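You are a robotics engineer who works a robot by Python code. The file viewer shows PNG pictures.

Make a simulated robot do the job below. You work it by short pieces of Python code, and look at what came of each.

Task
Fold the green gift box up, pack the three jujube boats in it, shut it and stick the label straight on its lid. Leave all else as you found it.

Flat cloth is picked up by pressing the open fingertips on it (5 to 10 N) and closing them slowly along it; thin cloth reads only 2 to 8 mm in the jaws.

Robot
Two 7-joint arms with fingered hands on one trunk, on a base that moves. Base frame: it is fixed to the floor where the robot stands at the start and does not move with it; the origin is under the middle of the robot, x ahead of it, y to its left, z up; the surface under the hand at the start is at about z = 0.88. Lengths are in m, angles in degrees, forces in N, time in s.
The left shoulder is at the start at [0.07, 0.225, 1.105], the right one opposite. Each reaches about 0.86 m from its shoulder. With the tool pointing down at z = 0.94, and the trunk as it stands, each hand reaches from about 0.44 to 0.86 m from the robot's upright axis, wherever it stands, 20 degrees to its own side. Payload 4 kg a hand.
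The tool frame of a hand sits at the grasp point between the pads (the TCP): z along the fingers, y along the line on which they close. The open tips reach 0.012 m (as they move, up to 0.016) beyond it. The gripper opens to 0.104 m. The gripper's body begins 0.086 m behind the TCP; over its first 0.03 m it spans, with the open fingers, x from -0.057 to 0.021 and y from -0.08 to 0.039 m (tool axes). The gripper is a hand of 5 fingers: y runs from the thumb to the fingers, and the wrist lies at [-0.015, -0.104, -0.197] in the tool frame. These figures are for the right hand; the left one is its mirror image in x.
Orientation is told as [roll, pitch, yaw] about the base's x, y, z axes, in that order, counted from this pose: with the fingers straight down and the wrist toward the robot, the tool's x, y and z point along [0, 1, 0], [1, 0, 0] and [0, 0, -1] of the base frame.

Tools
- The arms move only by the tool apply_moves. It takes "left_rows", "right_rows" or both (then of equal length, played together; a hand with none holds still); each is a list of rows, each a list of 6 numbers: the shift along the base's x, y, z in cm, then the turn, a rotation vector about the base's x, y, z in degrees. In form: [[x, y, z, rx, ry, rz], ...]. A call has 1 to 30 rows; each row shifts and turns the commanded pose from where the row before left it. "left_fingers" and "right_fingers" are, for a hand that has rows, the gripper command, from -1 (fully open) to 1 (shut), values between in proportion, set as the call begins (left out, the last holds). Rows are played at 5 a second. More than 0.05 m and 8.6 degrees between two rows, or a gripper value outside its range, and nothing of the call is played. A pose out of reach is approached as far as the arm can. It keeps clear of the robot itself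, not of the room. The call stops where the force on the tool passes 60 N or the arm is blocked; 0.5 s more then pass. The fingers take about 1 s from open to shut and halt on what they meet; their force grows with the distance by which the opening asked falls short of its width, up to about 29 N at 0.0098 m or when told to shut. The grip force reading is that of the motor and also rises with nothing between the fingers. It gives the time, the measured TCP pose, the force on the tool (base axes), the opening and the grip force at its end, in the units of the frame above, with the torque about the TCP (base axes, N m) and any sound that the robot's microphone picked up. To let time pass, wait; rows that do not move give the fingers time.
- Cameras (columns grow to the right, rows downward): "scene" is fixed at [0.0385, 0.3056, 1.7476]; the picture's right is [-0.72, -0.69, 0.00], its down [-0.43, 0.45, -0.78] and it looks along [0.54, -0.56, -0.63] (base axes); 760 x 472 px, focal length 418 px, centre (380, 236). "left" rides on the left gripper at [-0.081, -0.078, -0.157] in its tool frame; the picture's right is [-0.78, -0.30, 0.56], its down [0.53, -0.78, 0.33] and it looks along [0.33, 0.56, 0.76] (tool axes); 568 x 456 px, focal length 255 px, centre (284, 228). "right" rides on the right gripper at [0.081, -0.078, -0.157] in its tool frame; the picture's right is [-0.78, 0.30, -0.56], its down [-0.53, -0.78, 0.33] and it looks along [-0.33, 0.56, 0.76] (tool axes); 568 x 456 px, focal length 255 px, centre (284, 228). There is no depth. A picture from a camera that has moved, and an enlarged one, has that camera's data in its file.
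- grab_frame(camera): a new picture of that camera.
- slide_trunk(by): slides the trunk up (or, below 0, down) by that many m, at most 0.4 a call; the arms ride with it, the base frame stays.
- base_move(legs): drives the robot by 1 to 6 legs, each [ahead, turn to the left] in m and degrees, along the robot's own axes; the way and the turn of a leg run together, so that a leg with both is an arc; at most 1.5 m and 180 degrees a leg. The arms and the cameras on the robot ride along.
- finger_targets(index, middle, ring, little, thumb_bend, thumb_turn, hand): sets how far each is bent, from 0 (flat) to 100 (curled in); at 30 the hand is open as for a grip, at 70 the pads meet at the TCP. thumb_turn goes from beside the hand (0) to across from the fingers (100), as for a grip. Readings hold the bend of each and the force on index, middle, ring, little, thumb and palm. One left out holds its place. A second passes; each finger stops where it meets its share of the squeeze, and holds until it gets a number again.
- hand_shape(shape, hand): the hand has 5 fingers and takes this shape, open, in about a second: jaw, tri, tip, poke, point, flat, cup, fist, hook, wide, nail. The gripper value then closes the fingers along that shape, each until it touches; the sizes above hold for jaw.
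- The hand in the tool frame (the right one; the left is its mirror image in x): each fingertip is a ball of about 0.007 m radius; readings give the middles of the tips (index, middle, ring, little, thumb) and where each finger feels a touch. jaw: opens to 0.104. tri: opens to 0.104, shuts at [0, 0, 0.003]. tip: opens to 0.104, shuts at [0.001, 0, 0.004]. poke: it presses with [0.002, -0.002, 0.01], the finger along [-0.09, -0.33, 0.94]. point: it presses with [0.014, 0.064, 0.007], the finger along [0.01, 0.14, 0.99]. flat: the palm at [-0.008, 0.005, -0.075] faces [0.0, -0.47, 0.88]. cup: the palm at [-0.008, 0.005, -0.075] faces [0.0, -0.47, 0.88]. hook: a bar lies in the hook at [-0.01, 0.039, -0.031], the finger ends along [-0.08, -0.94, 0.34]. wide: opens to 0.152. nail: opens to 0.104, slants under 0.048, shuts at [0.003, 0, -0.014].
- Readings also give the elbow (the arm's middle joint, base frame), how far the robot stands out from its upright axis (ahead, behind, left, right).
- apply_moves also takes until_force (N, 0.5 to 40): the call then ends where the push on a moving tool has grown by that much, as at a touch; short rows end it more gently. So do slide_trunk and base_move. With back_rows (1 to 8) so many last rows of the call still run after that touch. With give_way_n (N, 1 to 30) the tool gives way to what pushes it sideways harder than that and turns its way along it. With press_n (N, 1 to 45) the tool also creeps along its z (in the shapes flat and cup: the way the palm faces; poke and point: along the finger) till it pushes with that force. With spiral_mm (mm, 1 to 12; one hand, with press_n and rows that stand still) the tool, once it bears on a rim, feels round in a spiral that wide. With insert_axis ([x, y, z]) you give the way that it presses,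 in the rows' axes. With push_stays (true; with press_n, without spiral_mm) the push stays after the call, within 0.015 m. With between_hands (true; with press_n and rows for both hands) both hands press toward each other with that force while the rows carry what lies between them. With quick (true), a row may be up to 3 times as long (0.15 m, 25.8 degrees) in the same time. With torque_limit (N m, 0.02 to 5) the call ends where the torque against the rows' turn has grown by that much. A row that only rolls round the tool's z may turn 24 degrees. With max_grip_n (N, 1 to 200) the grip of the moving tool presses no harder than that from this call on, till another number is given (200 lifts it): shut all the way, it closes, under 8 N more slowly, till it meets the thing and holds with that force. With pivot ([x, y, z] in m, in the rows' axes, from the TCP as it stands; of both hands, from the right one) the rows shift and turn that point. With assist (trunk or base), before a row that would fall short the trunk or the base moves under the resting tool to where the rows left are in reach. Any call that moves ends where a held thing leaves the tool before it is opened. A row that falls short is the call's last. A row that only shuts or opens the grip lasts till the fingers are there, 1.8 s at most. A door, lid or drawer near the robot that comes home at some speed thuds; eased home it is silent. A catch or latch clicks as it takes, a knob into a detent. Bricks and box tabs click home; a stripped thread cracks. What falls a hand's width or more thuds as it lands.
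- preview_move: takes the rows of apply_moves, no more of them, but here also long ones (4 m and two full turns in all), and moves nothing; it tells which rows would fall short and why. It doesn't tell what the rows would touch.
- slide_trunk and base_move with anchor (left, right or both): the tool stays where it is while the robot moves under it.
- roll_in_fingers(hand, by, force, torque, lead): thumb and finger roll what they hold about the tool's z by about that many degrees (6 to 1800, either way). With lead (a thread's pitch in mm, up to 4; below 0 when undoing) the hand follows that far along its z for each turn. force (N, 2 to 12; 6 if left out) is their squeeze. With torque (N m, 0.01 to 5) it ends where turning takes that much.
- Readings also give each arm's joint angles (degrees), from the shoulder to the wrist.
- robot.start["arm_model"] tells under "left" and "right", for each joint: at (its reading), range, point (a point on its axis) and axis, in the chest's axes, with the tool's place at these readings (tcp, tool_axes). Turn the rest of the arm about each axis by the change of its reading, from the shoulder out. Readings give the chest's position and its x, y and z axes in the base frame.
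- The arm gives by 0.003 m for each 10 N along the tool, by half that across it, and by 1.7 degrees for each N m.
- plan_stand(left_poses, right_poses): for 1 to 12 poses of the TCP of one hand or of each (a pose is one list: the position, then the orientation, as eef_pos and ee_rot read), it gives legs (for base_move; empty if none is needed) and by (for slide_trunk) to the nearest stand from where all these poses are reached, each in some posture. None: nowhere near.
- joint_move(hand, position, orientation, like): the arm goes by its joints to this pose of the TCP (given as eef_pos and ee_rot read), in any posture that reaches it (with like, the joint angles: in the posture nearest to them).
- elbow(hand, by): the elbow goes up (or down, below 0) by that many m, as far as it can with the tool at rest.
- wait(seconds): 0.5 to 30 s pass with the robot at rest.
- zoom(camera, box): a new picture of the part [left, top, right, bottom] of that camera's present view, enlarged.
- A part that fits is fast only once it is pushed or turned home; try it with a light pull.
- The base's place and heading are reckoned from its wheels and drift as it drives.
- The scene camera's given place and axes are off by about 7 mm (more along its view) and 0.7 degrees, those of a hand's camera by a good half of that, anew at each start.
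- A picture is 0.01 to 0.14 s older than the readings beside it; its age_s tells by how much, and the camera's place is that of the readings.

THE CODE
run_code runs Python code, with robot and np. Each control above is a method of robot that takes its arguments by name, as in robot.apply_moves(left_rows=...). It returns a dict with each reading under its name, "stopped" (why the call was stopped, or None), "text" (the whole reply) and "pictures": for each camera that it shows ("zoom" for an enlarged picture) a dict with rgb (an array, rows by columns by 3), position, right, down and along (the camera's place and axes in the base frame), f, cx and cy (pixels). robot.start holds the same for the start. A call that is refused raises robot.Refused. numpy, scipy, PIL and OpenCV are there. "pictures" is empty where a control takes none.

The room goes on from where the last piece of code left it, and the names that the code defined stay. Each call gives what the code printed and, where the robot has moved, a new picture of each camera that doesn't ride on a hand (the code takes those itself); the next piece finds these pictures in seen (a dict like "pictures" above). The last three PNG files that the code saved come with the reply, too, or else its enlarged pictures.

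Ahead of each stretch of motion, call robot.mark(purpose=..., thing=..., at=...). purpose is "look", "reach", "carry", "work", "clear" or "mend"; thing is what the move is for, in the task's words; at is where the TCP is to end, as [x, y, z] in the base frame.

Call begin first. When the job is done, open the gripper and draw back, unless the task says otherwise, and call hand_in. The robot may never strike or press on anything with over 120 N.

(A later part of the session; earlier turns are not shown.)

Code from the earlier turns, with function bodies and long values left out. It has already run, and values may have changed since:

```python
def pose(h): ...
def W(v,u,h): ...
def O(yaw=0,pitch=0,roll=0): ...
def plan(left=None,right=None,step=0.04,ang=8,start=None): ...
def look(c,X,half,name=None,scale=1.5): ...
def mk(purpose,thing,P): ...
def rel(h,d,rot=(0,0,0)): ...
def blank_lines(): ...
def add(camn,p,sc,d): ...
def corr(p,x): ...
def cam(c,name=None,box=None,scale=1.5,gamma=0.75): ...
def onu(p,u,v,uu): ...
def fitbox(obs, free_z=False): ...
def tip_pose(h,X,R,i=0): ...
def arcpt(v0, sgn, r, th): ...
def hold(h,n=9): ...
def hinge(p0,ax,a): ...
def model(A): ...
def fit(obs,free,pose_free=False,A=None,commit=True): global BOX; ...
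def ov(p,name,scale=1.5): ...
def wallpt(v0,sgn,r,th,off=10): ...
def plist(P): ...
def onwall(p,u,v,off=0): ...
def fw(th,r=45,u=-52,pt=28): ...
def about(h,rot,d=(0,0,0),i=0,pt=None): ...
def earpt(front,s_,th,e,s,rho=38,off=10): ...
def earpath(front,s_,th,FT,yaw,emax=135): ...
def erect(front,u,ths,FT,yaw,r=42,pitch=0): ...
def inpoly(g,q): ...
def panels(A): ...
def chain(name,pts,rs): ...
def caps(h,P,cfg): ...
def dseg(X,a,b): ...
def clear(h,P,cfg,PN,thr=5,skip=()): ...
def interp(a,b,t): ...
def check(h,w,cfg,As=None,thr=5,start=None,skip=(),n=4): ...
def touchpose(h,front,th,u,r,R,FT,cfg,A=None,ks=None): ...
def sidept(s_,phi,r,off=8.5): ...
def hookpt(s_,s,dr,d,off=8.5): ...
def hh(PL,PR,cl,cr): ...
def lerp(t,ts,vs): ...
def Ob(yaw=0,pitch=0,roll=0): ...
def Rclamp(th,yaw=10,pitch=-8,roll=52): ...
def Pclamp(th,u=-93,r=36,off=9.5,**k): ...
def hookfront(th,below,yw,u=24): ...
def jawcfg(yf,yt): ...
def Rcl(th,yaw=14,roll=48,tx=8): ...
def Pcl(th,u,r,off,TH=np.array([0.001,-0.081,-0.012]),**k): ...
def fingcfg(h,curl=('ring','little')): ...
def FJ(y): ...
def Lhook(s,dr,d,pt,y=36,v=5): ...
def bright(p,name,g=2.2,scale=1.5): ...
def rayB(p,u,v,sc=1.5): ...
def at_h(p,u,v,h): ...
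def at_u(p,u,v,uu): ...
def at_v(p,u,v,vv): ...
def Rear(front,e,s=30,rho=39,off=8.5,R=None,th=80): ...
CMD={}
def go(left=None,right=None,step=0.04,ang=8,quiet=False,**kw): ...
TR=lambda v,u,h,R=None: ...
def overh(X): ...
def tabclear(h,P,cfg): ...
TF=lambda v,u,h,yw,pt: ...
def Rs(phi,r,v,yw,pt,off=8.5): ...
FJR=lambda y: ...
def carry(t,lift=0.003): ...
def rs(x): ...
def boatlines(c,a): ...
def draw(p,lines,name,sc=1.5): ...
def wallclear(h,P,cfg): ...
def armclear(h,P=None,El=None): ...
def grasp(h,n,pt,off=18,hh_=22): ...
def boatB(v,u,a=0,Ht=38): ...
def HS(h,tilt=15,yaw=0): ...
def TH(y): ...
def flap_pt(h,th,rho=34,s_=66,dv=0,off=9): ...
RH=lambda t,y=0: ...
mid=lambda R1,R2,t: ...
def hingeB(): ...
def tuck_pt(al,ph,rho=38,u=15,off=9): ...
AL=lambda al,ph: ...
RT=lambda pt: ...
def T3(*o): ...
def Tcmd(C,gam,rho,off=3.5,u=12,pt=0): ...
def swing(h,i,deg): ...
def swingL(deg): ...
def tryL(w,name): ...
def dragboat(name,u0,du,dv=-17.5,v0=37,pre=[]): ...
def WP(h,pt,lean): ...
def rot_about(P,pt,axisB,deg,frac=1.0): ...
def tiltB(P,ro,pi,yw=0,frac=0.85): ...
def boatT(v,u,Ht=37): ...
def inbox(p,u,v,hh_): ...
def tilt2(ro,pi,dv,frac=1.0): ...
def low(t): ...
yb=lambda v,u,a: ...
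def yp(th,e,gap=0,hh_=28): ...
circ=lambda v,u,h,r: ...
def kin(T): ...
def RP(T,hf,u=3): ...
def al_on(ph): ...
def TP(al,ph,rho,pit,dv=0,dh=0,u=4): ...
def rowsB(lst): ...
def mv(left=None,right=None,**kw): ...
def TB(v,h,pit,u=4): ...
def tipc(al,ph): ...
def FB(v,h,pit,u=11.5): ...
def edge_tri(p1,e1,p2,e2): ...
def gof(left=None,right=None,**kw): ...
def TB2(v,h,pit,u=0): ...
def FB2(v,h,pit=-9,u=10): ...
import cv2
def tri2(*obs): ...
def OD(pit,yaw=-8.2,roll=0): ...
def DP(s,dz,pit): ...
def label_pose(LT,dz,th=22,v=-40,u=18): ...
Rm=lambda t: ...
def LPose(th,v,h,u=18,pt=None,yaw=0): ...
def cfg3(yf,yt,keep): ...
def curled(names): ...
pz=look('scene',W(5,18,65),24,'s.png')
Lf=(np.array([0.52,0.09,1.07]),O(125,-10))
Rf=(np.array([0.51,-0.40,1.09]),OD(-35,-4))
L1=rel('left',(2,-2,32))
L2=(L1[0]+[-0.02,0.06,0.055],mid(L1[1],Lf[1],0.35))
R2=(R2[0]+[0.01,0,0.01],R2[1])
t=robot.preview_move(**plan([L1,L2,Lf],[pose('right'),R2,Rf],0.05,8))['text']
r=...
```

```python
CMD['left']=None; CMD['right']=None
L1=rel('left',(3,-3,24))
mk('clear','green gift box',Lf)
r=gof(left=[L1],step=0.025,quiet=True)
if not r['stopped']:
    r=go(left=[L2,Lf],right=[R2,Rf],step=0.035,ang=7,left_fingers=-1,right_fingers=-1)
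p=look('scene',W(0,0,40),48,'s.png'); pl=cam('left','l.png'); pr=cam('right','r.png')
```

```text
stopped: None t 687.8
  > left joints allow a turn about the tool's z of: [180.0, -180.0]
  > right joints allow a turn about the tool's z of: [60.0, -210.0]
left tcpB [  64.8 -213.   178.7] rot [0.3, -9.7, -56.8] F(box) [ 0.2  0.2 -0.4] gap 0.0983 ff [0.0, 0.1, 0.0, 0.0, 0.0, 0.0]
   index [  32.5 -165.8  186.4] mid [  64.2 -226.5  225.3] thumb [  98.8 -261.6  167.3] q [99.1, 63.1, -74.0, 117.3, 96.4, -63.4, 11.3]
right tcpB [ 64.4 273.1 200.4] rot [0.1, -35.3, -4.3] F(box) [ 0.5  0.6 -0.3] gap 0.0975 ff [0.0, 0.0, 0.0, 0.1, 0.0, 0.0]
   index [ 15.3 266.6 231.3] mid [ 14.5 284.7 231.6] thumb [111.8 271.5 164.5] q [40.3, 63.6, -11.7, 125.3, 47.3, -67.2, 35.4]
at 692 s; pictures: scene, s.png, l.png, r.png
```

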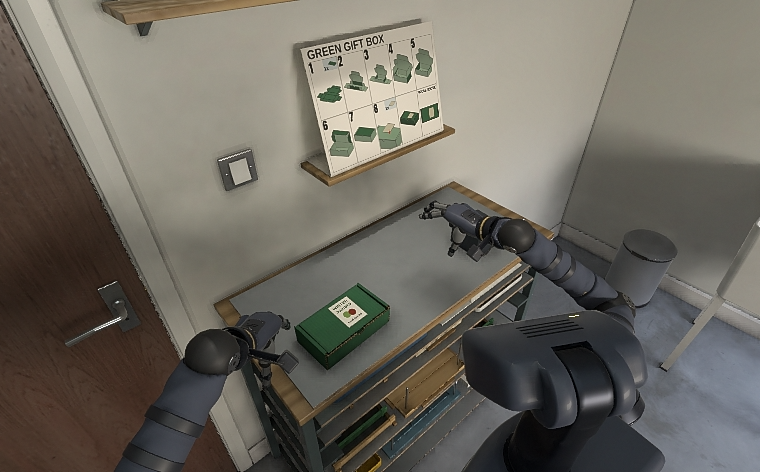

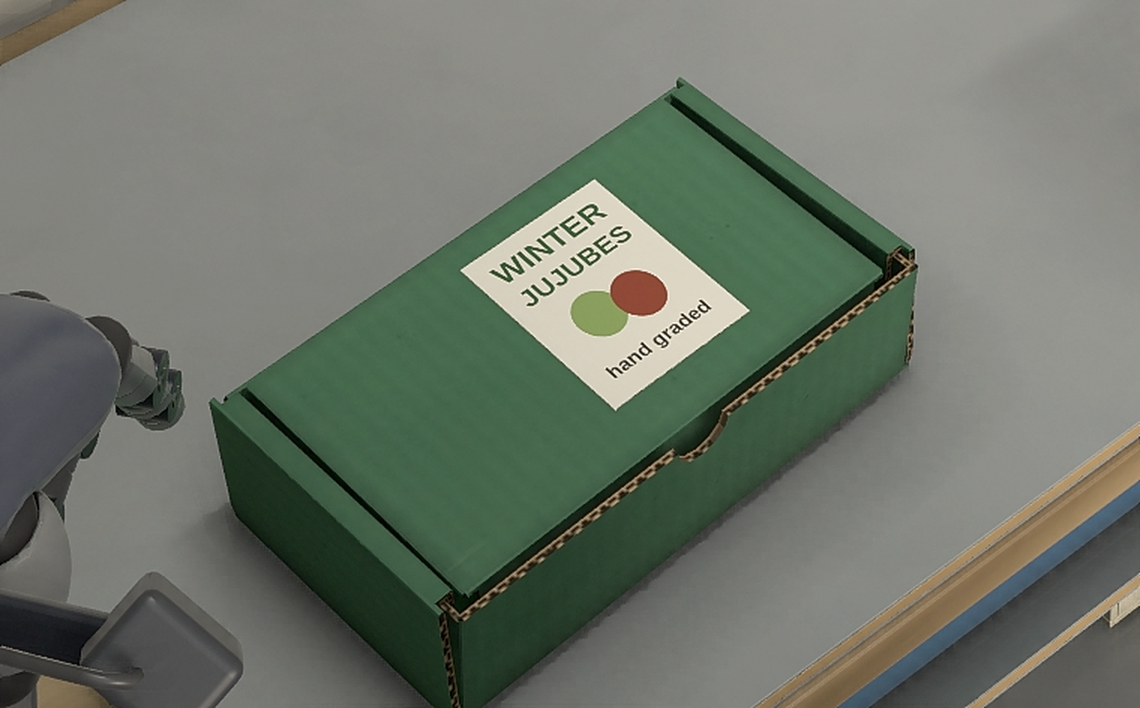

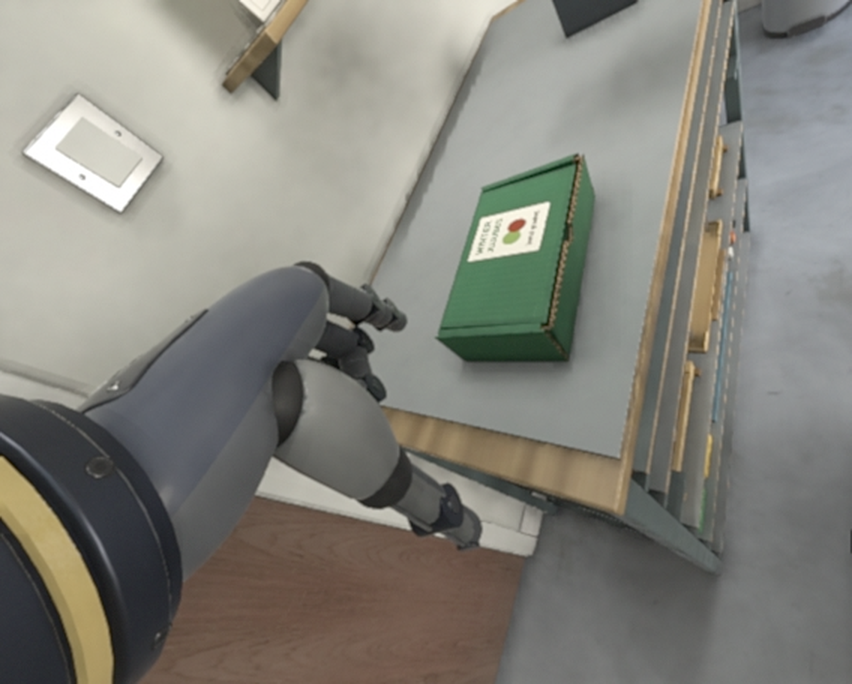

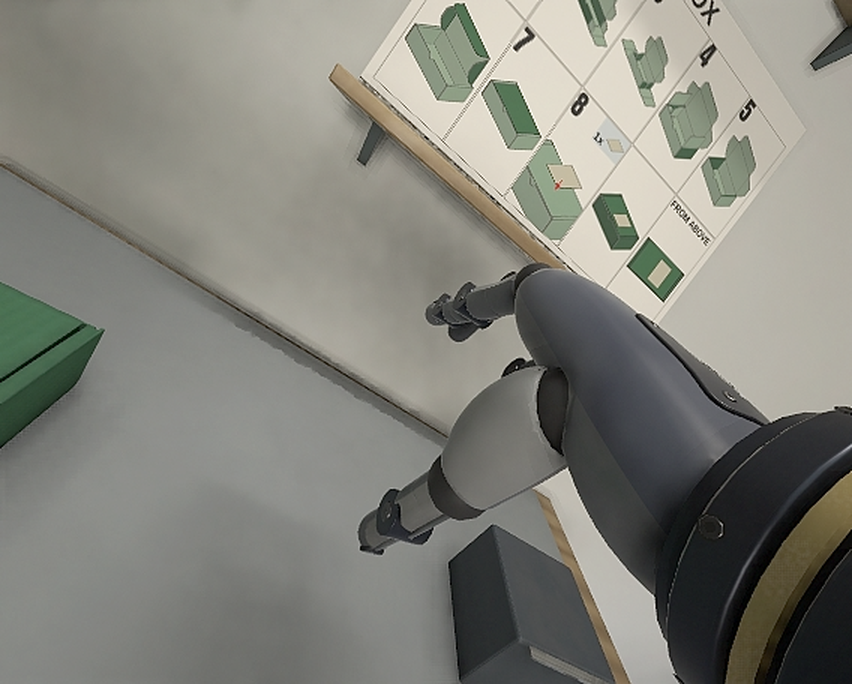

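```python
r=robot.wait(seconds=6); print([l for l in r['text'].split('\n') if 'heard' in l])
p2=look('scene',W(0,0,40),48,'s.png')
d=np.abs(cv2.GaussianBlur(p2['rgb'].astype(float),(7,7),0)-cv2.GaussianBlur(p['rgb'].astype(float),(7,7),0)).mean(2)[40:460,150:620]
print('picture change mean/max',d.mean().round(2),d.max().round(1))
Hl=cv2.getPerspectiveTransform(np.float32([(244,392),(668,97),(882,274),(467,596)]),np.float32([(-93,-55),(93,-55),(93,55),(-93,55)]))
q=cv2.perspectiveTransform(np.float32([[(460,270),(595,180),(750,310),(615,410)]]),Hl)[0]; print(np.round(q,1))
e=[q[1]-q[0],q[2]-q[3],q[3]-q[0],q[2]-q[1]]
print([round(float(np.degrees(np.arctan2(x[1],x[0]))),1) for x in e])
```

```text
[]
picture change mean/max 0.3 2.3
[[-10.5 -45.7]
 [ 48.7 -44.1]
 [ 49.   34.6]
 [-11.8  33.8]]
[1.6, 0.7, 90.9, 89.8]
at 701 s; pictures: scene, s.png
```

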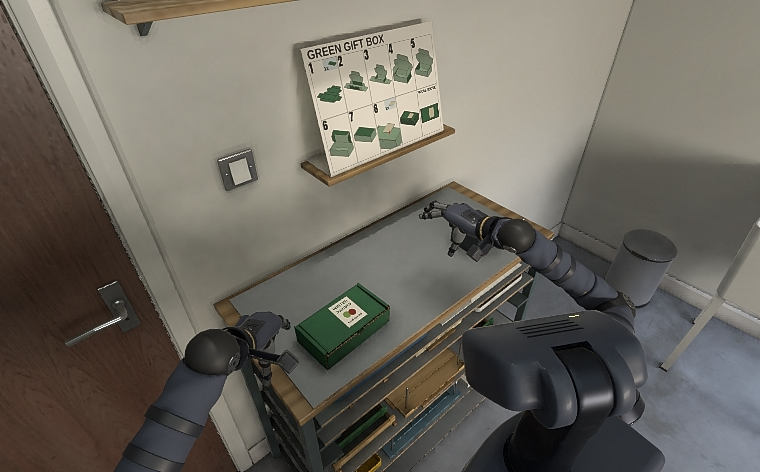

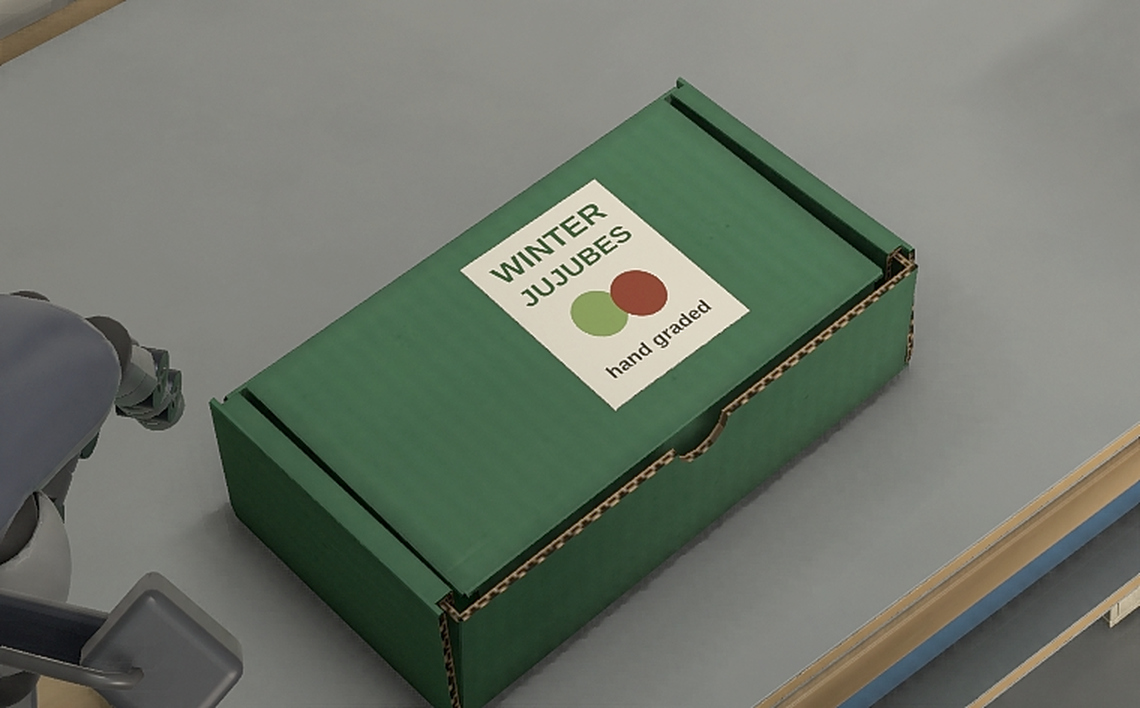

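Request:
hand_in()

```text
Handed in.
```

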